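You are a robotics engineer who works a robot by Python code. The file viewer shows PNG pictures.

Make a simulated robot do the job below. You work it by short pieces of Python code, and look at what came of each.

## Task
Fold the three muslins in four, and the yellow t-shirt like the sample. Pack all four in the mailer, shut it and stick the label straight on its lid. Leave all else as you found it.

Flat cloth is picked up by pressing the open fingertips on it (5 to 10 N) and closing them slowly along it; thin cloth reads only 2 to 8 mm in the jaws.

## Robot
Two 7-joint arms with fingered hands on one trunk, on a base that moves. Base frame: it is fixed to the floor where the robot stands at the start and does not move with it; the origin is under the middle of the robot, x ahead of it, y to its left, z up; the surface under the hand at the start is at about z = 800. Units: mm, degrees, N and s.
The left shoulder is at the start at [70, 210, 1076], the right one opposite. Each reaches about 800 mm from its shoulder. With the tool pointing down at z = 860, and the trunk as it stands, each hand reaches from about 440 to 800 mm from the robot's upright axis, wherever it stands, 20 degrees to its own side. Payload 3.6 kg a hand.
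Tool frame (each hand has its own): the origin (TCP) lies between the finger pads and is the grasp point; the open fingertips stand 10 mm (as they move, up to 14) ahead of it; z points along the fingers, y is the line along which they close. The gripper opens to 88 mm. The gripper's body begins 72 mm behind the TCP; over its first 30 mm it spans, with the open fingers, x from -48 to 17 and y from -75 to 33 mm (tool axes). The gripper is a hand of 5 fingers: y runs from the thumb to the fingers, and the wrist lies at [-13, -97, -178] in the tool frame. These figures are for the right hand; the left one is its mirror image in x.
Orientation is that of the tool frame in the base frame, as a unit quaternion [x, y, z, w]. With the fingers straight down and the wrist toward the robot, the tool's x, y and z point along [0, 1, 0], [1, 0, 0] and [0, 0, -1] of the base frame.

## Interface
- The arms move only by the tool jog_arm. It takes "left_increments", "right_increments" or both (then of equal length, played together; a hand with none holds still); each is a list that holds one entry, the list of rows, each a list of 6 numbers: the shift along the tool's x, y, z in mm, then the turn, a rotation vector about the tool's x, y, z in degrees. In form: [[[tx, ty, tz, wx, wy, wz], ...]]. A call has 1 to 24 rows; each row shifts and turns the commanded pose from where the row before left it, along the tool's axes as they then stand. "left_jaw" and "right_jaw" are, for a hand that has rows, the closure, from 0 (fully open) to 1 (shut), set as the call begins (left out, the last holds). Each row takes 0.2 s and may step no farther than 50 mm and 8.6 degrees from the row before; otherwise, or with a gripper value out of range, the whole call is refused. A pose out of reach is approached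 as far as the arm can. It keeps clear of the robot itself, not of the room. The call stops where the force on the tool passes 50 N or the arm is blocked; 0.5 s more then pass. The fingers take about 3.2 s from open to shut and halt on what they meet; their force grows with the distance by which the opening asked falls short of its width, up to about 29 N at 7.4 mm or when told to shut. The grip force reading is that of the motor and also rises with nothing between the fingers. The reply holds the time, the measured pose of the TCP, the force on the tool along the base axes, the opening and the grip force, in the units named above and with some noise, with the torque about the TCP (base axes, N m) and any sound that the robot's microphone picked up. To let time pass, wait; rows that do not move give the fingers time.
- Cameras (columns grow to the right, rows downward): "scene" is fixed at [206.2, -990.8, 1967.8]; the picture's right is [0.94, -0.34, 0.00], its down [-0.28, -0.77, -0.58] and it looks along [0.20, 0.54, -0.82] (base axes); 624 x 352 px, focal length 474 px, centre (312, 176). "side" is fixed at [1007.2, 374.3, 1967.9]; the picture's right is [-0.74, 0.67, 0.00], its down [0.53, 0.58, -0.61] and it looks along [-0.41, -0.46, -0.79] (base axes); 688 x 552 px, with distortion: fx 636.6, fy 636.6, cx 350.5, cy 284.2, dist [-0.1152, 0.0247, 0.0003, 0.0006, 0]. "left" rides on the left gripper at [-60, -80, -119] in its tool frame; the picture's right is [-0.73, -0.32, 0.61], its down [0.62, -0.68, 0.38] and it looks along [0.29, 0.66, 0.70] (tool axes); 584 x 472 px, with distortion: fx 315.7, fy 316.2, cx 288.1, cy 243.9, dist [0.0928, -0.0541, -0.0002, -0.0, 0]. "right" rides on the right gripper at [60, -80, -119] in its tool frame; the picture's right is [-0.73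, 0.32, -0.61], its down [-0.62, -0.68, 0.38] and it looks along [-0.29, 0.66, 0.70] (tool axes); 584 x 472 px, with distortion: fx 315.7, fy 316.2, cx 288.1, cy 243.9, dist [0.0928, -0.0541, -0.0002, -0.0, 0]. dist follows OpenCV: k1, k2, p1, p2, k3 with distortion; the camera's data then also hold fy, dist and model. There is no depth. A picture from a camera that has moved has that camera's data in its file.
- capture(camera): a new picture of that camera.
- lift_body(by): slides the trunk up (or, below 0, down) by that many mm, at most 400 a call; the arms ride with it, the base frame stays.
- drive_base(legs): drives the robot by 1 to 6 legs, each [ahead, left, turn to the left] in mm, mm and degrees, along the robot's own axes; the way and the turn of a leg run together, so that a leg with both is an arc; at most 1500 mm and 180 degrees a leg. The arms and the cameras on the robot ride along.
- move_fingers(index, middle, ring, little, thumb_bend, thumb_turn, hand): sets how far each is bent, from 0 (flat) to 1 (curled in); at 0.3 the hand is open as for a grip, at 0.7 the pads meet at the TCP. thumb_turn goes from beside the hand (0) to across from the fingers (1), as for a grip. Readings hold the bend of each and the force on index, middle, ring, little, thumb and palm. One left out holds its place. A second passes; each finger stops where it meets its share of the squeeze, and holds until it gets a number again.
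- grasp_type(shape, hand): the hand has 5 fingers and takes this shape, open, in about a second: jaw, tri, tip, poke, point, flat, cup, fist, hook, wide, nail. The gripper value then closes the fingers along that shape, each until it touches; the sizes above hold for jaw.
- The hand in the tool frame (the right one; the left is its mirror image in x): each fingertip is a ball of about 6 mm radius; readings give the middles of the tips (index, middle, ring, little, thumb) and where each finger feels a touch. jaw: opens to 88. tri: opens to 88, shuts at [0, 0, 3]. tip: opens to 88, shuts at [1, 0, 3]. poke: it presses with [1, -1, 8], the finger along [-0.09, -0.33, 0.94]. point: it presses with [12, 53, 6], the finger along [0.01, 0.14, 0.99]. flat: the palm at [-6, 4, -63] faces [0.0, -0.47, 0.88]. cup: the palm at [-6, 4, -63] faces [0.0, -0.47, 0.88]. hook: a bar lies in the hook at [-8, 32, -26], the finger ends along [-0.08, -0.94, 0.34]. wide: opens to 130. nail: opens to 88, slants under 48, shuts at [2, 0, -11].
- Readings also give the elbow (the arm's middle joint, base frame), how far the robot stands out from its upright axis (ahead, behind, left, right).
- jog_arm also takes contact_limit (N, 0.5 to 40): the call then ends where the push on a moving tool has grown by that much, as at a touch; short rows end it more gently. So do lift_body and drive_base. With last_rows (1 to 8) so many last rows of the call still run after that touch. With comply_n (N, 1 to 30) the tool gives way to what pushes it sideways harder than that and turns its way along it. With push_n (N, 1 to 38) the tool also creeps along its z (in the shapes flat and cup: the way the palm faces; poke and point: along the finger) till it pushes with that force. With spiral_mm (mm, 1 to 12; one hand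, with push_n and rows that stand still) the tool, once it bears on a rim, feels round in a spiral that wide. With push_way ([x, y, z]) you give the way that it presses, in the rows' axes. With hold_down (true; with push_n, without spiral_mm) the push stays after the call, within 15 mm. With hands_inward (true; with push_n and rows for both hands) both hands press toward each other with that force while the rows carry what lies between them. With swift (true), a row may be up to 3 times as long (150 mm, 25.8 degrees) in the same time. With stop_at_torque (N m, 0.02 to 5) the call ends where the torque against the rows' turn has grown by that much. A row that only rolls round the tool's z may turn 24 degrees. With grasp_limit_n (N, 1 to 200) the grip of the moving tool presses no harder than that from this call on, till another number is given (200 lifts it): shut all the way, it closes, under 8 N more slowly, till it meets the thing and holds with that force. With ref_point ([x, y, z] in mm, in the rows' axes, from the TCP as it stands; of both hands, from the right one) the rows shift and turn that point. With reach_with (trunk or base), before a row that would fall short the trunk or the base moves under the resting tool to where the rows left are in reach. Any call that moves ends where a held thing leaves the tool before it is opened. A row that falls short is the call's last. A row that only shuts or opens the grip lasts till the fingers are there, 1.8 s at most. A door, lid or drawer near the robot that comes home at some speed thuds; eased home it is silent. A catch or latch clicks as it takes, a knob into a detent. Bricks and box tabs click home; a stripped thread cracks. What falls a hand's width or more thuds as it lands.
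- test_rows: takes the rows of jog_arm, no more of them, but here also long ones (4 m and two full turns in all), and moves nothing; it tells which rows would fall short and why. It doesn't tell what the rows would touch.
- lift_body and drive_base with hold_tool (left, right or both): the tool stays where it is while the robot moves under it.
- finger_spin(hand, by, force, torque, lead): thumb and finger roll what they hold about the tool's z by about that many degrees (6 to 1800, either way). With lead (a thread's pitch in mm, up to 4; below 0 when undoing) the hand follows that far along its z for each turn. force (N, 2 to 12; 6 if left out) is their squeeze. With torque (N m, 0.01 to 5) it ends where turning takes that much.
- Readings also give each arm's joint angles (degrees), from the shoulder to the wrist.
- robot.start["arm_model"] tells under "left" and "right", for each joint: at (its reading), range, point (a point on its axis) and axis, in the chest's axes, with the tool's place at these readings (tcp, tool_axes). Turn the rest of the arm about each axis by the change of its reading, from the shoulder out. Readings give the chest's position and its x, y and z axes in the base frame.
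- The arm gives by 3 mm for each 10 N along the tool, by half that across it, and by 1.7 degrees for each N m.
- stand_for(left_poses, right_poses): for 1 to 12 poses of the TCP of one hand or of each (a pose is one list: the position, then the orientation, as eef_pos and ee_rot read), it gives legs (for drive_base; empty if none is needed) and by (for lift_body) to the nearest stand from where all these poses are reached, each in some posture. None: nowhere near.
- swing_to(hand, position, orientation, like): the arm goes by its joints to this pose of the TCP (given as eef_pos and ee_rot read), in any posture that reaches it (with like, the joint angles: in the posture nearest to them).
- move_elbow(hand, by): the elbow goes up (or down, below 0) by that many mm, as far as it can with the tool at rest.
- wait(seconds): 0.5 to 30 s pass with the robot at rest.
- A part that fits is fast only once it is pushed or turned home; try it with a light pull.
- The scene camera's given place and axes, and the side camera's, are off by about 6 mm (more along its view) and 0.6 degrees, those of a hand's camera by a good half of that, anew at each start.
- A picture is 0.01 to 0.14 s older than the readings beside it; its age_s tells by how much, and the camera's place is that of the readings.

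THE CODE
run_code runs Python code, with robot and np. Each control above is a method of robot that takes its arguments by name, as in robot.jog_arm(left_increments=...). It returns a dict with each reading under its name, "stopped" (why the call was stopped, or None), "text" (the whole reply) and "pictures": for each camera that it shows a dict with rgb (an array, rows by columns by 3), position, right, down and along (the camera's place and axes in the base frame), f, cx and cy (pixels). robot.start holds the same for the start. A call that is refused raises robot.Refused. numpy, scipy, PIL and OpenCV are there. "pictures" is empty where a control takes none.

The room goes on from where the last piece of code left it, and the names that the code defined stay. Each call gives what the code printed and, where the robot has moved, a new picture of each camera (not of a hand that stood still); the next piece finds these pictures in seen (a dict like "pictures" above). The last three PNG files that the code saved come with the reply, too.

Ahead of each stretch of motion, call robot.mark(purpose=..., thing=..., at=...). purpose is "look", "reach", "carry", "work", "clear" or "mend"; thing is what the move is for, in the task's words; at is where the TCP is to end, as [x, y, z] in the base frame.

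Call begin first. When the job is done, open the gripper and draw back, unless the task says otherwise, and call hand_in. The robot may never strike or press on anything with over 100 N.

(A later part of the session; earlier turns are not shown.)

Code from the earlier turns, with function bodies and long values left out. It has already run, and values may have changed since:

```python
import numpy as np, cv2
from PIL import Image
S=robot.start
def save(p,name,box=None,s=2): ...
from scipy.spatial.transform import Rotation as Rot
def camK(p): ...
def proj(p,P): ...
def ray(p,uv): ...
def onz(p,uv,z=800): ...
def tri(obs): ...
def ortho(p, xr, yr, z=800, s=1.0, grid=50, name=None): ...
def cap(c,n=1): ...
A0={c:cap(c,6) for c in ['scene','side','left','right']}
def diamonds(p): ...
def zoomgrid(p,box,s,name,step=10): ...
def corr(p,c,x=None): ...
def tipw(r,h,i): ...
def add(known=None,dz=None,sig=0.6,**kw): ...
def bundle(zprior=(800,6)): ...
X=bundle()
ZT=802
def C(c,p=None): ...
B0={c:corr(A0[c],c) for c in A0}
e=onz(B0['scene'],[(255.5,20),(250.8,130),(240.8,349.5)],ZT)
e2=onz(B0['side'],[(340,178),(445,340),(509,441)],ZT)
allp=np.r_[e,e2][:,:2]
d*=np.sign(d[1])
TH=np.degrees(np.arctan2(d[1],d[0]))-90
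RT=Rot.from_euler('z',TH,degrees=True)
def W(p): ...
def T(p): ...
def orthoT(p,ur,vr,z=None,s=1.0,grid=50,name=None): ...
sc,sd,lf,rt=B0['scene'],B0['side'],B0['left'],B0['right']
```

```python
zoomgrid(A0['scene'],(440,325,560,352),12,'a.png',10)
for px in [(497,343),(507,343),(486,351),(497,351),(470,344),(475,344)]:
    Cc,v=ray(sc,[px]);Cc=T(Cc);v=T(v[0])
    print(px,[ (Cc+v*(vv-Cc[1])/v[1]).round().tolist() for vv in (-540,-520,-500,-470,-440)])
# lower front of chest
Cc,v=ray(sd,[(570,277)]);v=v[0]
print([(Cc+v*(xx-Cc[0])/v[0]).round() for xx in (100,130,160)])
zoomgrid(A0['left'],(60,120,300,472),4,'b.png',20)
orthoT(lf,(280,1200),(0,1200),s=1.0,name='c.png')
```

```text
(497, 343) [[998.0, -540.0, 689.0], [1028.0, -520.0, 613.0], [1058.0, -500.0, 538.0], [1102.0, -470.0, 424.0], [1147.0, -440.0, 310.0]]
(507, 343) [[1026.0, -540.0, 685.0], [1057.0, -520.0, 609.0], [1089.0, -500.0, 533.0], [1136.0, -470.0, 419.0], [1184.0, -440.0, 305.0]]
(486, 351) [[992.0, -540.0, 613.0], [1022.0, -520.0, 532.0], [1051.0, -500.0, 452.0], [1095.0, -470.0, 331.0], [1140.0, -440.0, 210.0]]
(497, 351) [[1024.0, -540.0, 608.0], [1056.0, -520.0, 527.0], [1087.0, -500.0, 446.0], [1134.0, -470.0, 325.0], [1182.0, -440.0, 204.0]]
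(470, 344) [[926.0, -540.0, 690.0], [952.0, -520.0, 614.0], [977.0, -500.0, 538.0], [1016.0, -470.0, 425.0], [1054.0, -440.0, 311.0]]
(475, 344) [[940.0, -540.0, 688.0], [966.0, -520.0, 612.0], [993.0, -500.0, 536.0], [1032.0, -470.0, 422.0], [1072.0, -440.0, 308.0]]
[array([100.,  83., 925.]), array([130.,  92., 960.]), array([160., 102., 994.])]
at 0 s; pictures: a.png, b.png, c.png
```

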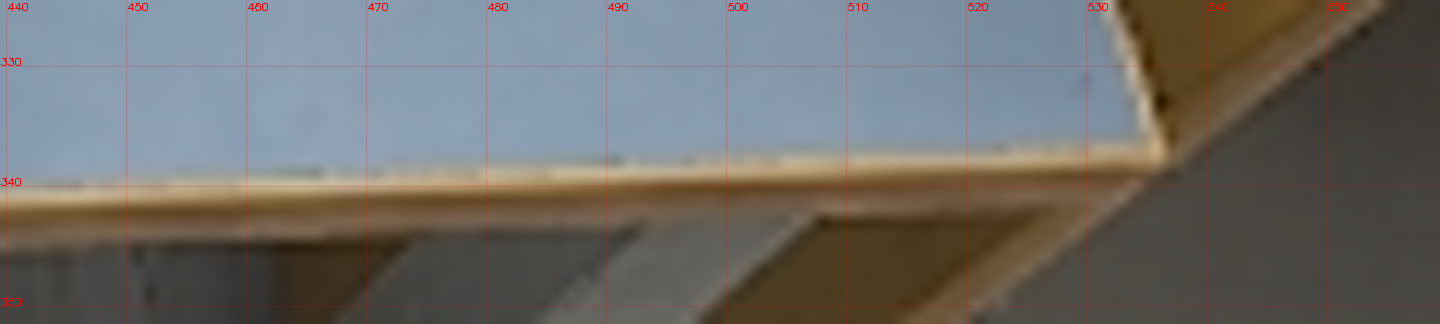

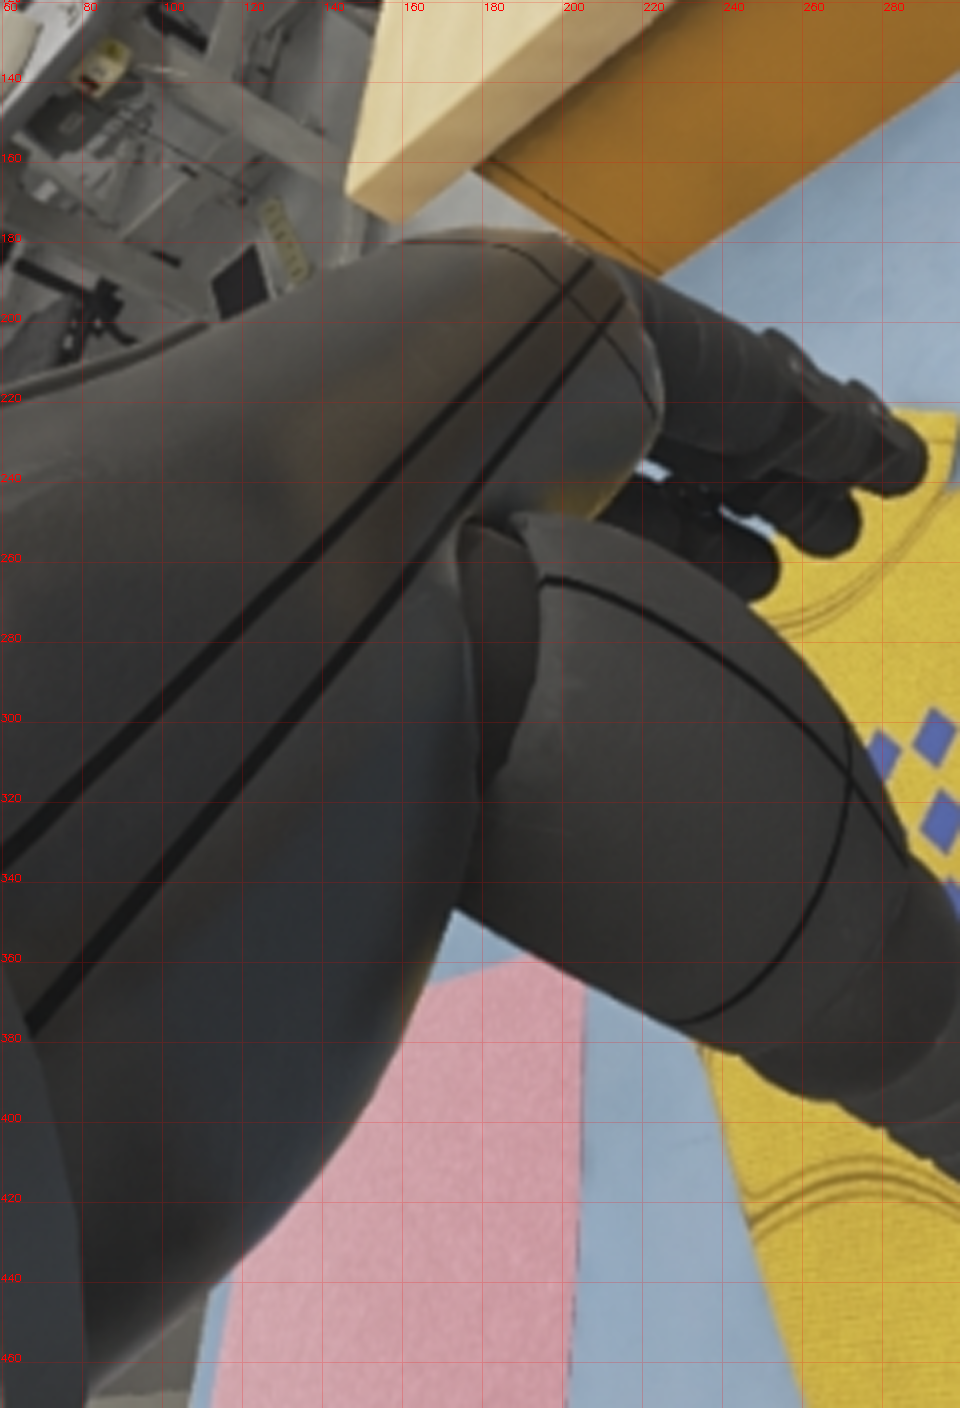

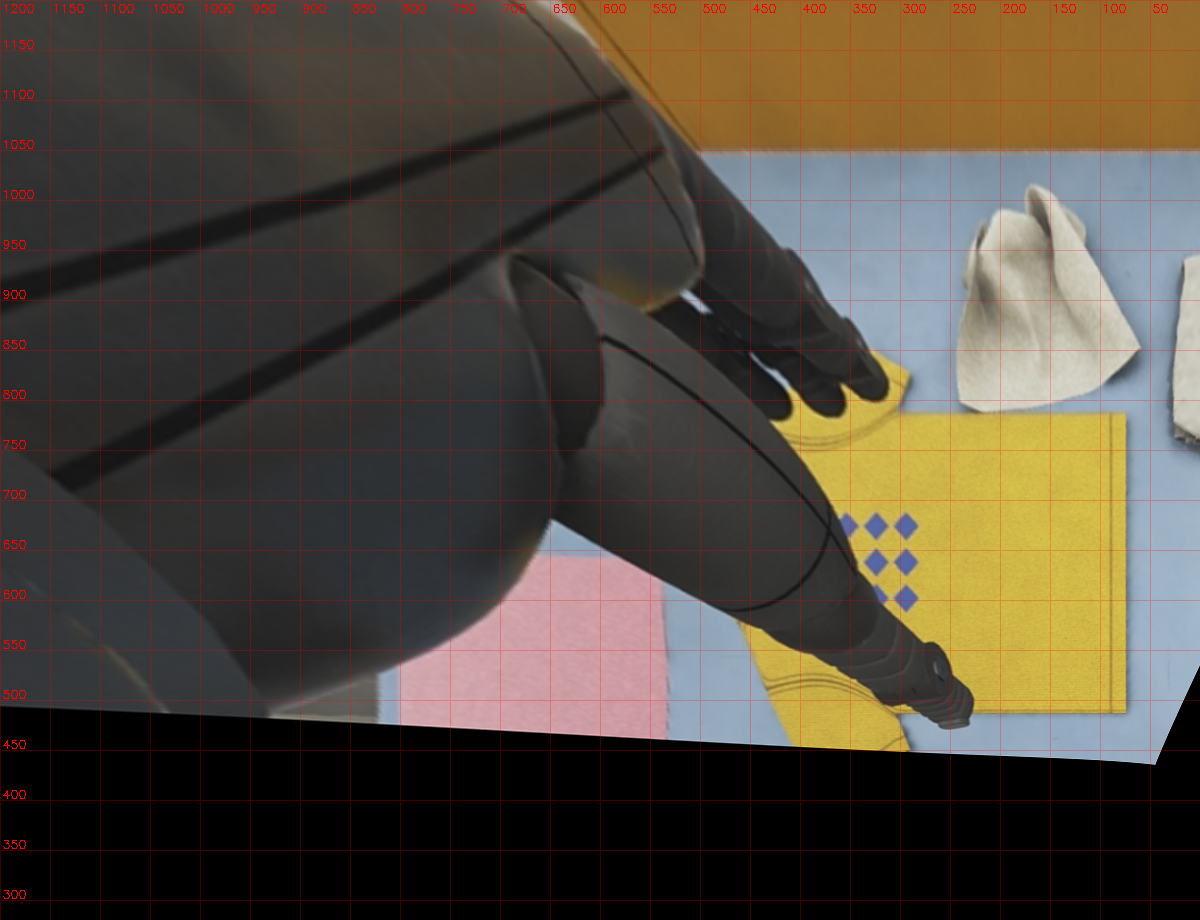

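```python
from scipy.spatial.transform import Slerp
LAST=dict(S)
R0=Rot.from_matrix(np.array([[0,1,0],[1,0,0],[0,0,-1.]]).T)
def ori(yaw=0,pitch=0,roll=0):
    """tool orientation in table frame. yaw: left turn; pitch>0: fingertips swing toward tool +y (wrist lower); roll about tool y"""
    return Rot.from_euler('z',yaw,degrees=True)*R0*Rot.from_euler('x',-pitch,degrees=True)*Rot.from_euler('y',roll,degrees=True)
def pose(h,r=None):
    r=r or LAST
    return T(r[h+'_eef_pos']), RT.inv()*Rot.from_quat(r[h+'_ee_rot'])
def rows_from(p0,Ra,seq):
    rows=[]
    for p,Rb in seq:
        rows.append([float(x) for x in np.r_[Ra.inv().apply(np.asarray(p,float)-p0),np.degrees((Ra.inv()*Rb).as_rotvec())]])
        p0,Ra=np.asarray(p,float),Rb
    return rows
p,Rr=pose('right')
r=robot.test_rows(right_increments=[rows_from(p,Rr,[(T([330,-130,812]),RT.inv()*ori(0))])])
print(r.keys()); print(r['text'])
r=robot.test_rows(right_increments=[rows_from(p,Rr,[(T([550,-130,812]),RT.inv()*ori(0)),(T([760,-130,812]),RT.inv()*ori(0))])])
print(r['text'])
print(ori(0,20).apply([0,0,1]),ori(0,0,20).apply([0,0,1]))
```

```text
dict_keys(['stopped', 'text', 'right hand would fall short', 'right fingertips at the last pose, as now bent (base frame)', 'pictures'])
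right hand would fall short: row 1 (row 1: joint 4 at its end (1 is at the shoulder); short by 259.0 mm and 0.0 degrees; the last pose is in reach with the trunk moved by 100.0 mm; with reach_with the robot looks for a place from which the rows are in reach)
right fingertips at the last pose, as now bent (base frame): [[378.0, -124.0, 811.0], [379.0, -138.0, 810.0], [379.0, -152.0, 813.0], [377.0, -165.0, 829.0], [279.0, -129.0, 812.0]]
every row is in reach
right fingertips at the last pose, as now bent (base frame): [[808.0, -124.0, 811.0], [809.0, -138.0, 810.0], [809.0, -152.0, 813.0], [807.0, -165.0, 829.0], [709.0, -129.0, 812.0]]
[ 0.34202014  0.         -0.93969262] [ 0.          0.34202014 -0.93969262]
at 0 s; pictures: scene, side
```

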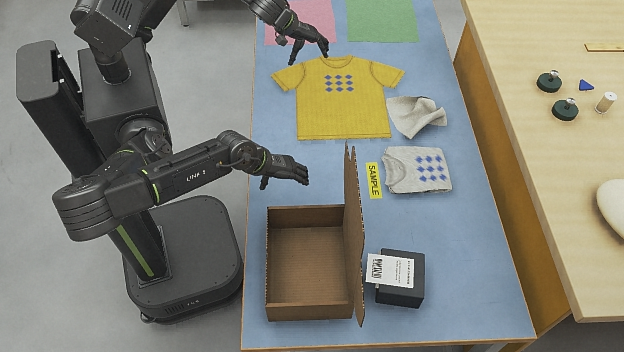

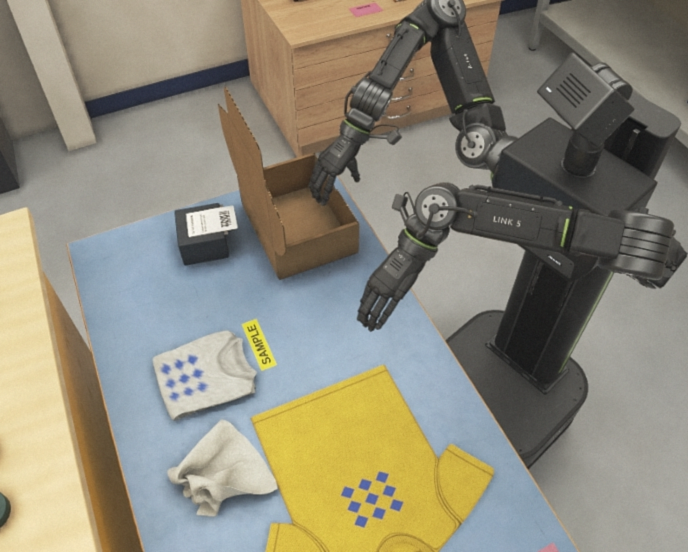

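```python
AM=S['arm_model']
def fk(h,q,full=False):
    m=AM[h];Rm=np.eye(3);t=np.zeros(3);pts=[];axs=[]
    for i in range(7):
        a=np.array(m['axis'][i]);a=a/np.linalg.norm(a);p=np.array(m['point'][i])
        pts.append(Rm@p+t);axs.append(Rm@a)
        Ri=Rot.from_rotvec(a*np.radians(q[i]-m['at'][i])).as_matrix()
        t=Rm@(p-Ri@p)+t;Rm=Rm@Ri
    P=Rm@np.array(m['tcp'])+t;Ro=Rm@np.array(m['tool_axes']).T
    return (P,Ro,np.array(pts),np.array(axs)) if full else (P,Ro)
def ik(h,P,Ro,q0,it=60,center=0.15):
    m=AM[h];lo,hi=np.array(m['range']).T;q=np.array(q0,float);mid=(lo+hi)/2;half=(hi-lo)/2
    for k in range(it):
        p,Rm,pts,axs=fk(h,q,True)
        e=np.r_[(P-p)/300,Rot.from_matrix(Ro@Rm.T).as_rotvec()]
        J=np.r_[np.cross(axs,p-pts).T/300,axs.T]
        Jp=J.T@np.linalg.inv(J@J.T+1e-4*np.eye(6))
        g=-((q-mid)/half)**5*center
        dq=Jp@e+(np.eye(7)-Jp@J)@g
        dq*=min(1,0.25/np.abs(dq).max()); q=np.clip(q+np.degrees(dq),lo,hi)
    p,Rm,pts,axs=fk(h,q,True)
    return q,np.linalg.norm(P-p),np.degrees(Rot.from_matrix(Ro@Rm.T).magnitude()),np.min(np.minimum(q-lo,hi-q)),pts[3]
def tr(h,seq):
    p,Rr=pose(h)
    r=robot.test_rows(**{h+'_increments':[rows_from(p,Rr,seq)]})
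    return r['text'].split('\n')[0]
for yaw in (0,45,90,-45):
  for y in (-130,0):
    out=[]
    for x in (330,380,430,480,600,700,750,780):
        s=tr('right',[(T([550,-200,900]),RT.inv()*ori(yaw/2)),(T([x,y,812]),RT.inv()*ori(yaw))])
        out.append(f"{x}:{'ok' if s.startswith('every') else s[s.find('(')+7:s.find('(')+28]}")
    print(yaw,y,out)
```

```text
0 -130 ['330: joint 4 at its end (', '380:ok', '430:ok', '480:ok', '600:ok', '700:ok', '750:ok', '780: the arm is stretched']
0 0 ['330:ok', '380:ok', '430:ok', '480:ok', '600:ok', '700:ok', '750: the arm is stretched', '780: the arm is stretched']
45 -130 ['330: joint 4 at its end (', '380:ok', '430:ok', '480:ok', '600:ok', '700:ok', '750: the arm is stretched', '780: the arm is stretched']
45 0 ['330:ok', '380:ok', '430:ok', '480:ok', '600:ok', '700:ok', '750: the arm is stretched', '780: the arm is stretched']
90 -130 ['330:ok', '380:ok', '430:ok', '480:ok', '600:ok', '700: joint 6 at its end (', '750: the arm is stretched', '780: the arm is stretched']
90 0 ['330:ok', '380:ok', '430:ok', '480:ok', '600:ok', '700: the arm is stretched', '750: the arm is stretched', '780: the arm is stretched']
-45 -130 ['330: joint 2, 6 at its en', '380: joint 2, 6 at its en', '430: joint 1, 2, 6 at its', '480: joint 1, 2 at its en', '600: joint 1, 2 at its en', '700: joint 1, 2 at its en', '750: joint 1, 2 at its en', '780: joint 1, 2 at its en']
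-45 0 ['330: joint 1, 2, 6 at its', '380: joint 1, 2, 6 at its', '430: joint 1, 2 at its en', '480: joint 1, 2 at its en', '600: joint 1, 2 at its en', '700: joint 1, 2 at its en', '750: joint 1, 2 at its en', '780: joint 1, 2 at its en']
at 0 s; pictures: scene, side
```

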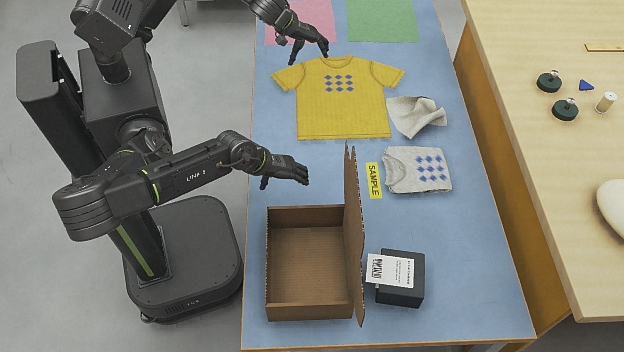

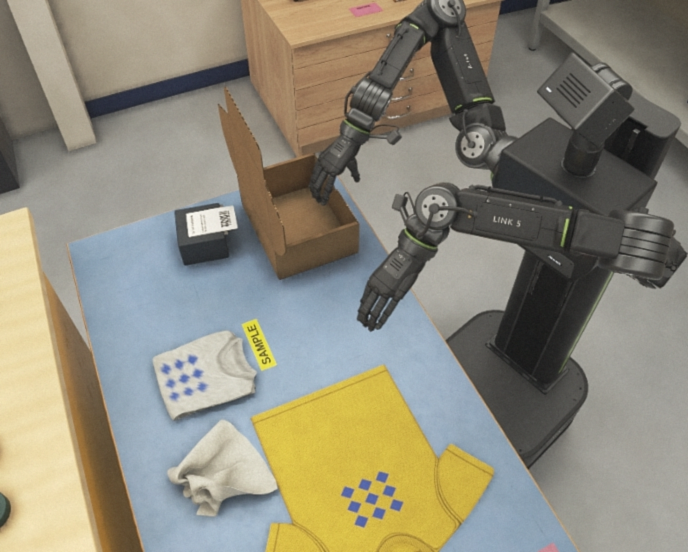

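```python
def upd(r):
    LAST.update({k:v for k,v in r.items() if k!='pictures'}); return r
def basepose():
    x,y,hd=LAST['robot x, y, heading']; p=T([x,y,0]); return p[0],p[1],hd-TH
def show(r=None,hs=('left','right')):
    r=r or LAST
    print('t',r.get('t'),'stopped:',r.get('stopped'),'base',np.round(basepose(),1))
    for h in hs:
        if h+'_eef_pos' not in LAST: continue
        p,Rr=pose(h); e=(Rr*R0.inv()).as_euler('ZYX',degrees=True)
        print(' ',h,p.round(1),'yaw/pitch/roll',np.round([e[0],-e[1],e[2]],1),'F',T(LAST[h+'_ft_force']).round(1),'gap',LAST[h+'_finger_gap'],'gf',LAST[h+'_finger_force'],'ff',LAST[h+'_finger forces'],'q',np.round(LAST[h+'_joint angles']).astype(int).tolist())
    ex=[l for l in r.get('text','').split('\n') if not l.startswith(('left_','right_','t:','trunk travel','robot x','stands out','chest'))]
    if ex: print('  |',' | '.join(ex))
def drive(*goals,**kw):
    u0,v0,h0=basepose();legs=[]
    for (u,v,h) in goals:
        dth=np.radians(h-h0); a=np.radians(h0)+dth/2; k=np.sinc(dth/2/np.pi)
        du,dv=u-u0,v-v0
        legs.append([float((du*np.cos(a)+dv*np.sin(a))/k),float((-du*np.sin(a)+dv*np.cos(a))/k),float(h-h0)]);u0,v0,h0=u,v,h
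    r=upd(robot.drive_base(legs=legs,**kw));show(r);return r
def mark(purpose,thing,at): robot.mark(purpose=purpose,thing=thing,at=[float(x) for x in W(at)])
def densify(p0,Ra,wps,smooth=True,N=400):
    P=np.array([p0]+[np.asarray(w[0],float) for w in wps]); Rs=Rot.concatenate([Ra]+[w[1] for w in wps])
    k=np.arange(len(P)); s=np.linspace(0,k[-1],N)
    if smooth and len(P)>2:
        from scipy.interpolate import PchipInterpolator
        Q=PchipInterpolator(k,P)(s)
    else: Q=np.stack([np.interp(s,k,P[:,i]) for i in range(3)],1)
    return Q,Slerp(k,Rs)(s)
def plan(paths,step=40,astep=7.5,smooth=True,ease=True,nmin=1,start=None):
    """paths: {hand:[(pos,rot),...]} equal counts; returns rows per hand"""
    D={h:densify(*(start[h] if start else pose(h)),w,smooth) for h,w in paths.items()}
    cost=np.max([np.maximum(np.linalg.norm(np.diff(Q,axis=0),axis=1)/step,np.degrees((Rs[:-1].inv()*Rs[1:]).magnitude())/astep) for Q,Rs in D.values()],0)+1e-9
    cum=np.r_[0,np.cumsum(cost)];tot=cum[-1]
    if ease:
        n=max(nmin,int(np.ceil(tot+1.6)) if tot>0.6 else 1); w=np.ones(n)
        if n>=4: w[[0,-1]]=0.45; w[[1,-2]]=0.8
        elif n==3: w[[0,-1]]=0.6
    else:
        n=max(nmin,int(np.ceil(tot))); w=np.ones(n)
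    tg=np.cumsum(w)/w.sum()*tot; fi=np.interp(tg,cum,np.arange(len(cum)))
    out={}
    for h,(Q,Rs) in D.items():
        k=np.arange(len(Q)); Pq=np.stack([np.interp(fi,k,Q[:,i]) for i in range(3)],1); Rq=Slerp(k,Rs)(np.clip(fi,0,k[-1]))
        out[h]=rows_from(Q[0],Rs[0],[(Pq[i],Rq[i]) for i in range(n)])
    return out
def test(rows):
    n=len(next(iter(rows.values())))
    if n>24:
        # merge rows in pairs for the test
        def merge(rs,m):
            o=[]
            for i in range(0,len(rs),m):
                p=np.zeros(3);Rr=Rot.identity()
                for r_ in rs[i:i+m]: p=p+Rr.apply(r_[:3]);Rr=Rr*Rot.from_rotvec(np.radians(r_[3:]))
                o.append([float(x) for x in np.r_[p,np.degrees(Rr.as_rotvec())]])
            return o
        rows={h:merge(rs,int(np.ceil(n/24))) for h,rs in rows.items()}
    r=robot.test_rows(**{h+'_increments':[rs] for h,rs in rows.items()})
    ok='fall short' not in r['text']
    if not ok: print('TEST:',[l for l in r['text'].split('\n') if 'fingertips' not in l])
    return ok
def run(rows,jaw=None,quiet=False,**kw):
    n=len(next(iter(rows.values())));r=None
    for i in range(0,n,24):
        a={h+'_increments':[rs[i:i+24]] for h,rs in rows.items()}
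        if jaw is not None and i==0:
            for h in rows:
                j=jaw.get(h) if isinstance(jaw,dict) else jaw
                if j is not None: a[h+'_jaw']=float(j)
        r=upd(robot.jog_arm(**a,**kw))
        if r['stopped']: break
    if not quiet or r['stopped']: show(r,list(rows))
    return r
def go(left=None,right=None,jaw=None,step=40,astep=7.5,smooth=True,ease=True,nmin=1,check=True,quiet=False,**kw):
    paths={h:w for h,w in (('left',left),('right',right)) if w is not None}
    rows=plan(paths,step,astep,smooth,ease,nmin)
    if check and not test(rows): raise RuntimeError('not reachable')
    return run(rows,jaw,quiet,**kw)
def still(hs,n,jaw=None,**kw):
    return run({h:[[0.]*6]*n for h in hs},jaw,**kw)
def look(c,n=3): return corr(cap(c,n),c)
mark('reach','pink muslin',[620,668,1000])
r=drive((-15,668,0))
```

```text
t 4.3 stopped: None base [-1.620e+01  6.652e+02  1.000e-01]
  left [ 519.4  617.  1098.3] yaw/pitch/roll [ 0.1 -0.2 -0. ] F [-1.  -0.2  0. ] gap 87.8 gf 0.1 ff [0.0, 0.0, 0.1, 0.0, 0.0, 0.0] q [136, 7, -114, 84, 102, -69, 73]
  right [ 344.5  305.6 1025.7] yaw/pitch/roll [ 0.1 -0.1  0.1] F [-0.5  0.  -0.5] gap 87.8 gf 0.0 ff [0.1, 0.1, 0.0, 0.1, 0.0, 0.1] q [34, 132, -24, 136, 108, -43, 30]
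at 4 s; pictures: scene, right, left, side
```

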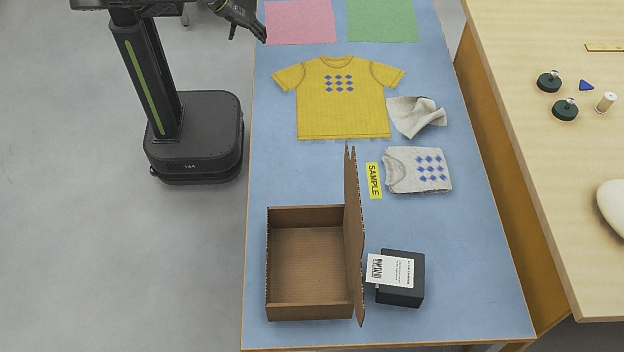

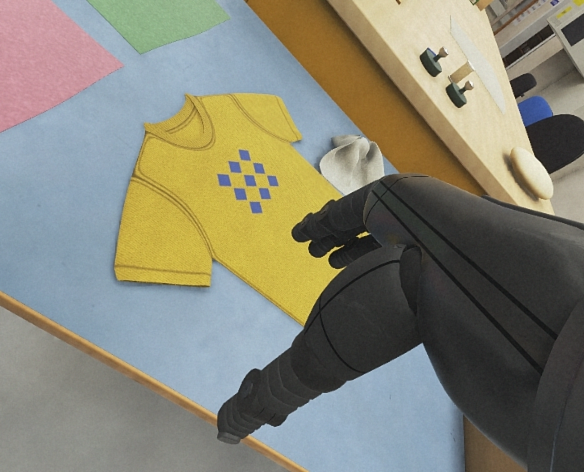

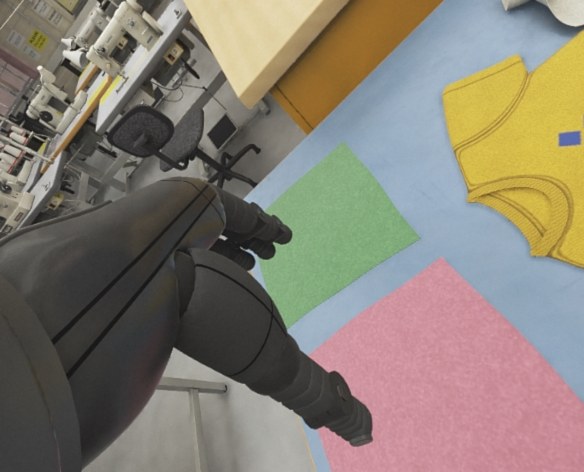

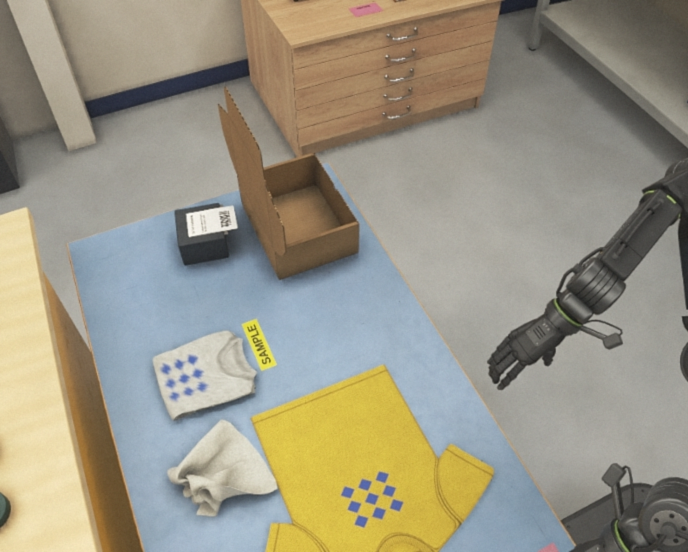

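```python
L1={c:look(c,4) for c in ['scene','left','right','side']}
a=orthoT(L1['left'],(320,1000),(250,850),s=1.2);b=orthoT(L1['right'],(320,1000),(250,850),s=1.2);c=orthoT(L1['scene'],(320,1000),(250,850),s=1.2)
Image.fromarray(np.hstack([a,b])).save('a.png');Image.fromarray(c).save('b.png')
save(L1['right'],'c.png',(90,70,400,330),4)
```

```text
at 4 s; pictures: a.png, b.png, c.png
```

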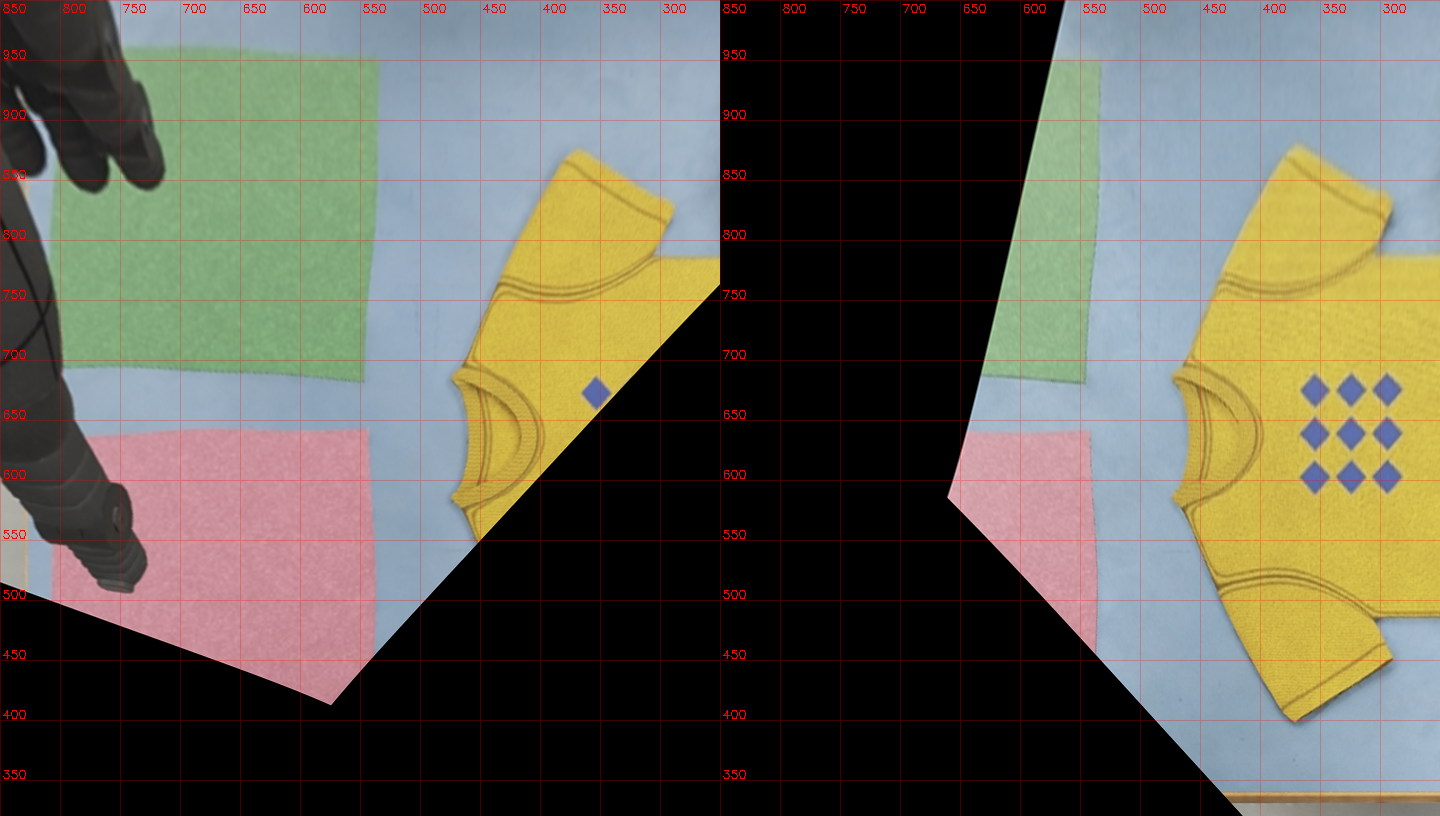

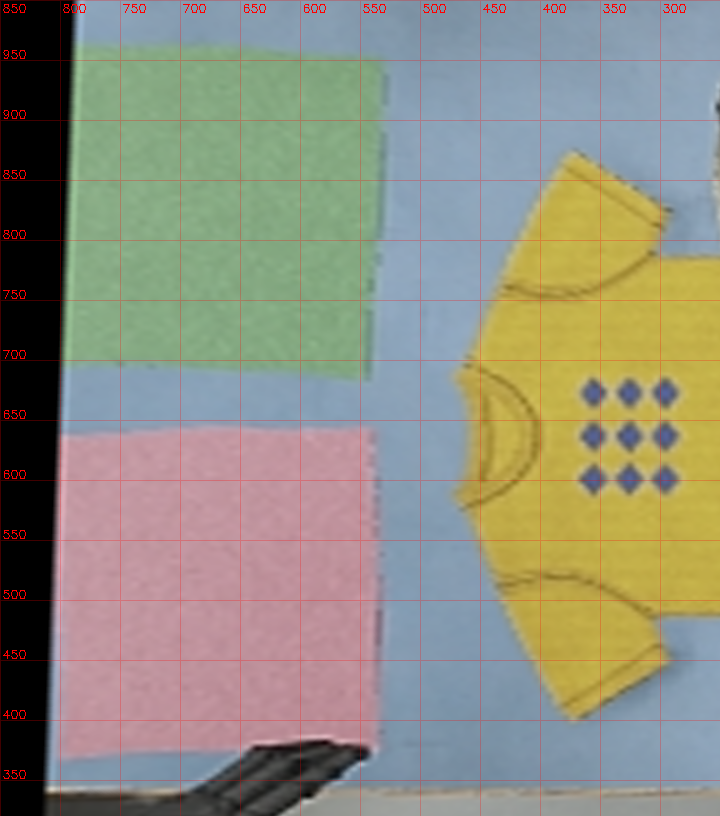

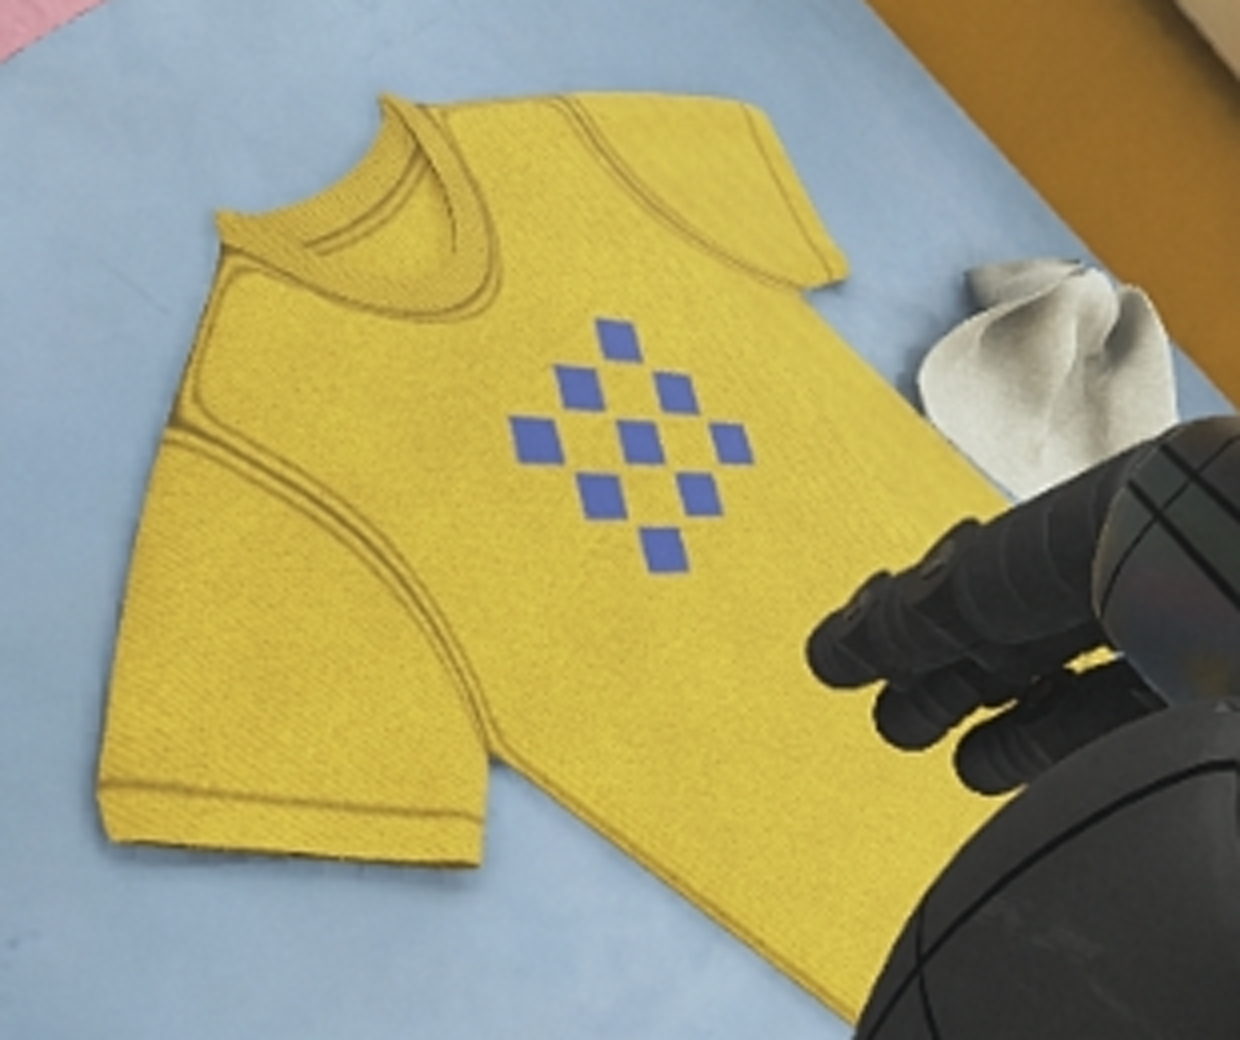

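```python
mark('reach','pink muslin',[615,675,845])
r=go(left=[([612,788,845],ori(0))],right=[([618,562,845],ori(0))],jaw=0.65)
print(LAST['left_fingertips'],LAST['right_fingertips'])
def handviews(ur,vr,s=2.0,z=None,n=2,grid=25):
    pl,pr=look('left',n),look('right',n)
    a=orthoT(pl,ur,vr,z=z,s=s,grid=grid);b=orthoT(pr,ur,vr,z=z,s=s,grid=grid)
    Image.fromarray(np.hstack([a,b])).save('a.png'); return pl,pr
pl,pr=handviews((520,760),(500,840),2.2)
```

```text
t 9.2 stopped: None base [-1.620e+01  6.652e+02  1.000e-01]
  left [612.2 789.7 845.3] yaw/pitch/roll [ 0.1 -0.1 -0.1] F [-0.1 -0.6  0.4] gap 30.1 gf 0.1 ff [0.0, 0.0, 0.0, 0.1, 0.0, 0.1] q [107, 28, -124, 89, 66, -48, 76]
  right [617.4 563.5 845.6] yaw/pitch/roll [ 0.1 -0.1  0.1] F [-0.6  0.5 -0.2] gap 30.4 gf 0.1 ff [0.0, 0.1, 0.0, 0.0, 0.1, 0.1] q [84, 30, -91, 86, 52, -67, 65]
  | left joints allow a turn about the tool's z of: [100.0, -80.0] | right joints allow a turn about the tool's z of: [70.0, -100.0]
[[-4.9, 20.5, 2.6], [9.3, 21.0, 2.8], [23.0, 22.3, 0.1], [36.7, 22.6, -10.4], [0.2, -22.4, 2.8]] [[4.7, 21.5, 2.8], [-8.5, 21.0, 2.8], [-23.2, 21.5, 0.3], [-35.8, 22.6, -10.2], [-0.7, -22.0, 3.0]]
at 9 s; pictures: scene, right, left, side, a.png
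```

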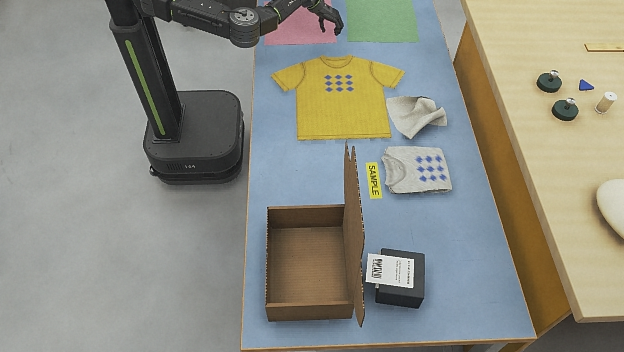

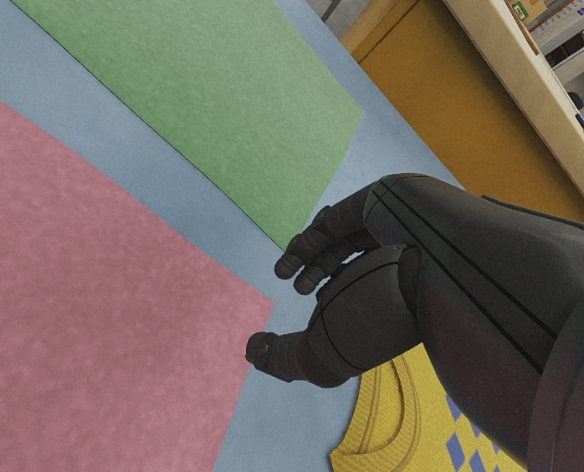

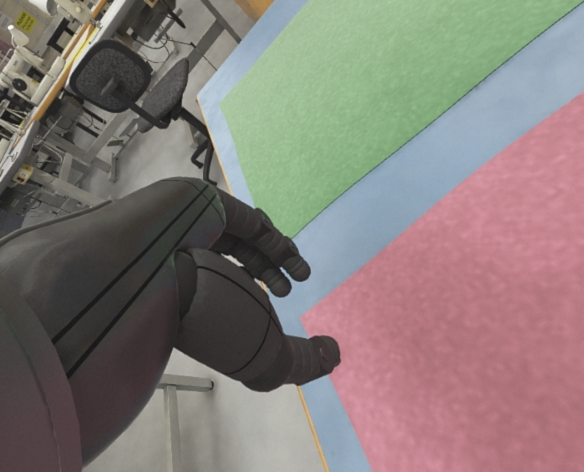

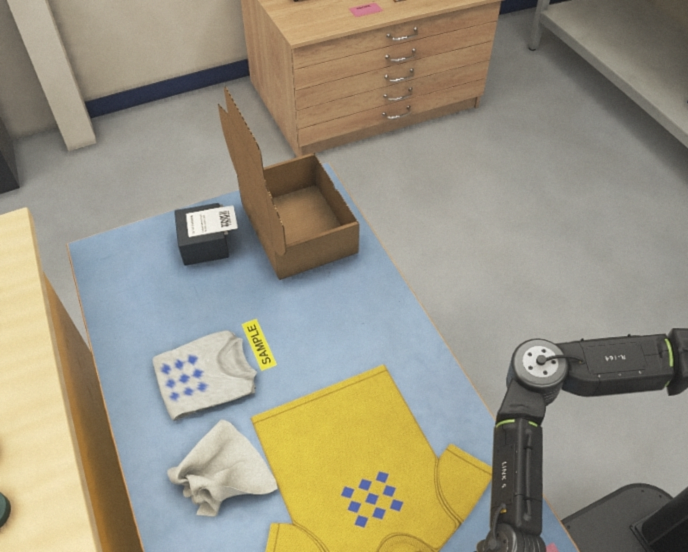

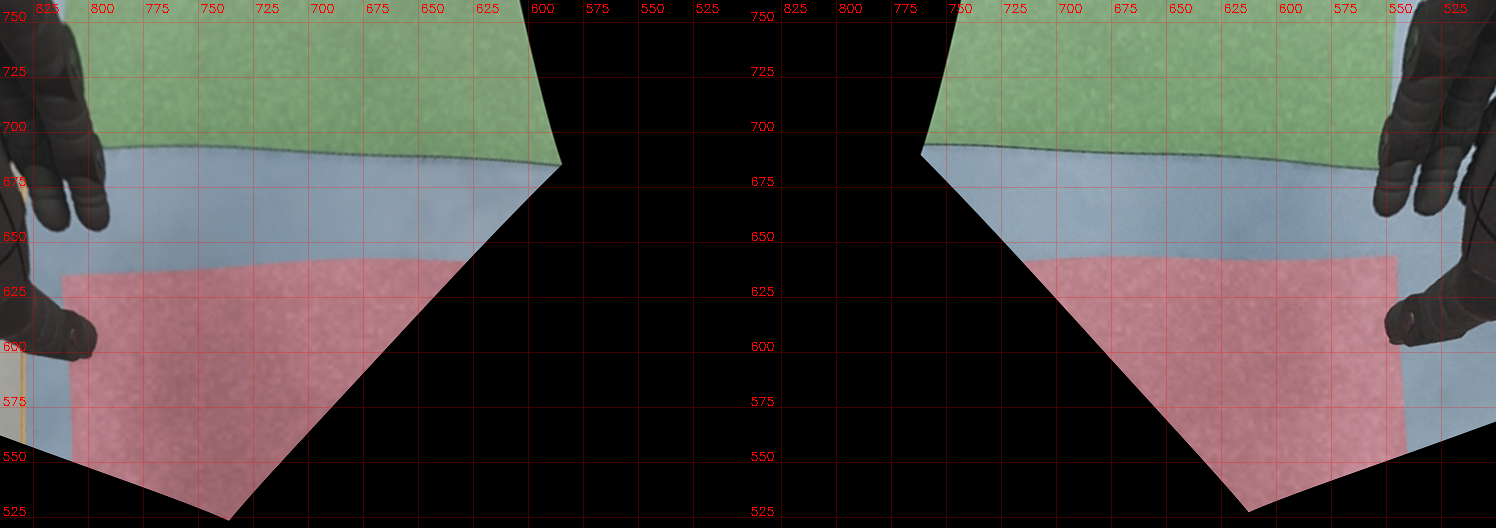

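```python
mark('reach','pink muslin',[615,678,811])
r=go(left=[([611,793,816],ori(0))],right=[([619,563,816],ori(0))],step=15,quiet=True)
r=still(['left','right'],3,push_n=6)
def pinch(hs,shift=0,n=9,push=6,**kw):
    k=5
    rows={h:[[0,(shift[h] if isinstance(shift,dict) else shift)/k if i<k else 0,0,0,0,0] for i in range(n)] for h in hs}
    return run(rows,jaw=1,push_n=push,**kw)
r=pinch(['left','right'],-14)
print(LAST['left_fingertips'],LAST['right_fingertips'])
def tips(name='b.png',hs=('left','right'),s=4):
    ims=[cap(h,2)['rgb'][200:400,190:400] for h in hs]
    save(np.hstack(ims),name,None,s)
tips()
```

```text
t 11.7 stopped: None base [-1.620e+01  6.652e+02  1.000e-01]
  left [610.4 792.9 810.5] yaw/pitch/roll [-0.  -0.1 -0.1] F [-0.4 -0.4  2.2] gap 30.1 gf 0.2 ff [0.1, 0.0, 0.0, 0.0, 0.0, 0.1] q [102, 28, -125, 88, 61, -46, 79]
  right [619.2 562.9 811.1] yaw/pitch/roll [0.1 0.2 0. ] F [-0.8  0.4  1.7] gap 30.4 gf 0.1 ff [0.1, 0.1, 0.0, 0.0, 0.0, 0.0] q [81, 29, -92, 84, 49, -64, 66]
  | left joints allow a turn about the tool's z of: [30.0, -80.0] | right joints allow a turn about the tool's z of: [80.0, -100.0]
t 14.1 stopped: None base [-1.620e+01  6.652e+02  1.000e-01]
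  left [596.4 792.6 810. ] yaw/pitch/roll [ 0.1  0.  -0.2] F [ 0.5 -0.3  3.4] gap 0.0 gf 29.0 ff [0.1, 0.0, 0.0, 0.0, 0.0, 0.0] q [103, 30, -125, 92, 59, -48, 82]
  right [604.7 563.4 811.4] yaw/pitch/roll [0.1 0.4 0.1] F [-1.2  0.7  6.5] gap 0.0 gf 28.7 ff [0.1, 0.0, 0.2, 0.0, 0.1, 0.0] q [80, 31, -92, 89, 47, -66, 68]
  | left joints allow a turn about the tool's z of: [30.0, -80.0] | right joints allow a turn about the tool's z of: [80.0, -100.0]
[[-5.7, 1.5, 2.2], [9.1, -1.6, 1.9], [23.3, -1.2, 0.7], [35.9, 0.4, -9.9], [1.4, 9.1, 0.7]] [[6.3, 4.0, 4.2], [-10.4, 3.8, 3.8], [-22.8, -0.8, 0.8], [-35.1, 0.7, -10.1], [-0.4, -0.8, 2.3]]
at 15 s; pictures: scene, right, left, side, b.png
```

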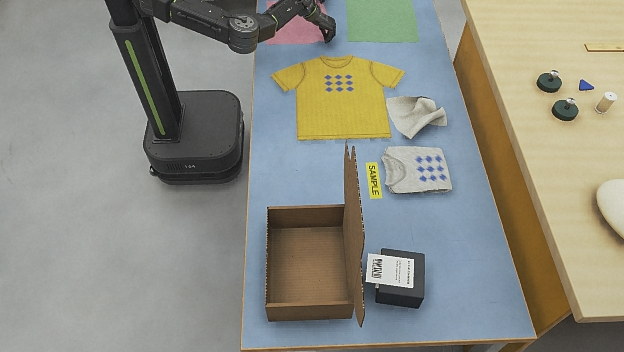

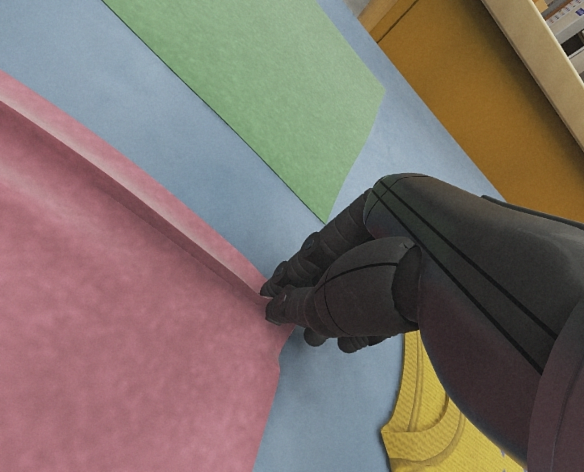

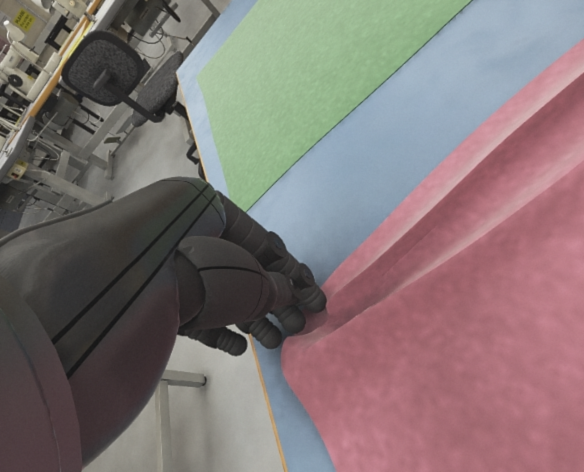

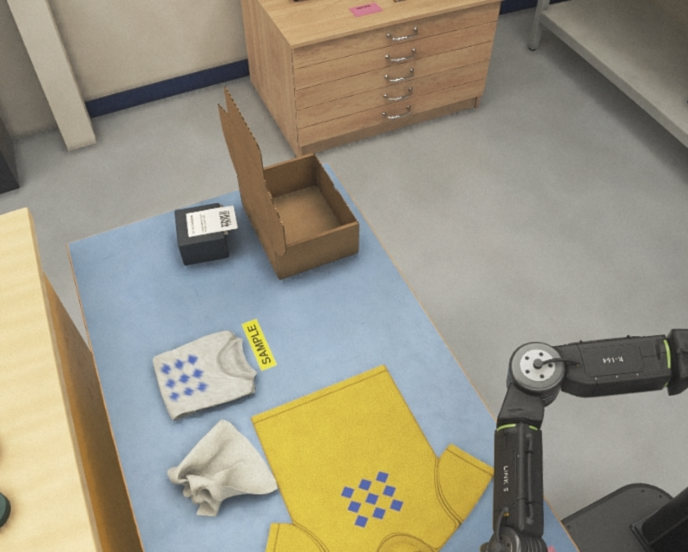

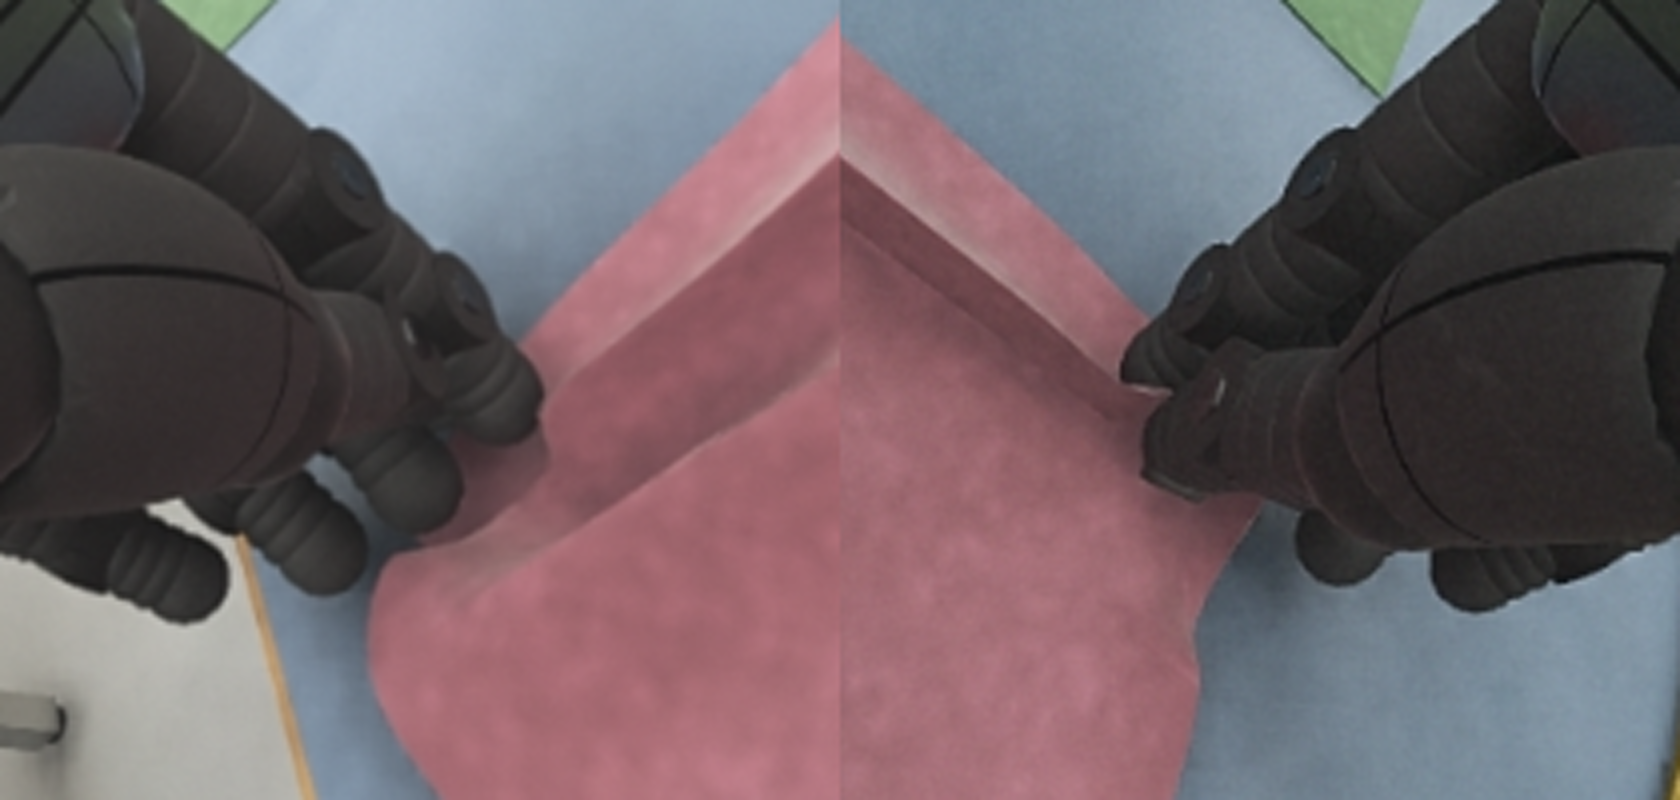

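```python
mark('work','pink muslin',[590,678,840])
pL,_=pose('left');pR,_=pose('right')
r=go(left=[(pL+[-6,0,28],ori(0))],right=[(pR+[-6,0,28],ori(0))],step=10)
print(LAST['left_fingertips'],LAST['right_fingertips'])
tips()
```

```text
t 16.7 stopped: None base [-1.620e+01  6.652e+02  1.000e-01]
  left [590.8 792.8 836.2] yaw/pitch/roll [ 0.1 -0.1  0.4] F [-0.3 -0.6 -0.1] gap 0.0 gf 2.8 ff [0.0, 0.1, 0.1, 0.0, 0.0, 0.0] q [106, 31, -123, 95, 61, -50, 80]
  right [599.  562.9 837.4] yaw/pitch/roll [ 0.  -0.3 -0.4] F [-0.9  0.2 -0.3] gap 0.0 gf 28.7 ff [0.0, 0.1, 0.0, 0.0, 0.0, 0.1] q [83, 32, -90, 91, 50, -70, 67]
  | left joints allow a turn about the tool's z of: [30.0, -80.0] | right joints allow a turn about the tool's z of: [80.0, -100.0]
[[-6.1, 1.8, 3.0], [9.1, -4.8, 0.4], [23.0, 1.6, 0.5], [36.0, 4.1, -10.5], [0.4, 9.5, -0.7]] [[6.3, 4.0, 4.2], [-10.4, 3.8, 3.8], [-22.8, -0.8, 0.8], [-35.1, 0.7, -10.1], [-1.1, -0.4, 1.5]]
at 17 s; pictures: scene, right, left, side, b.png
```

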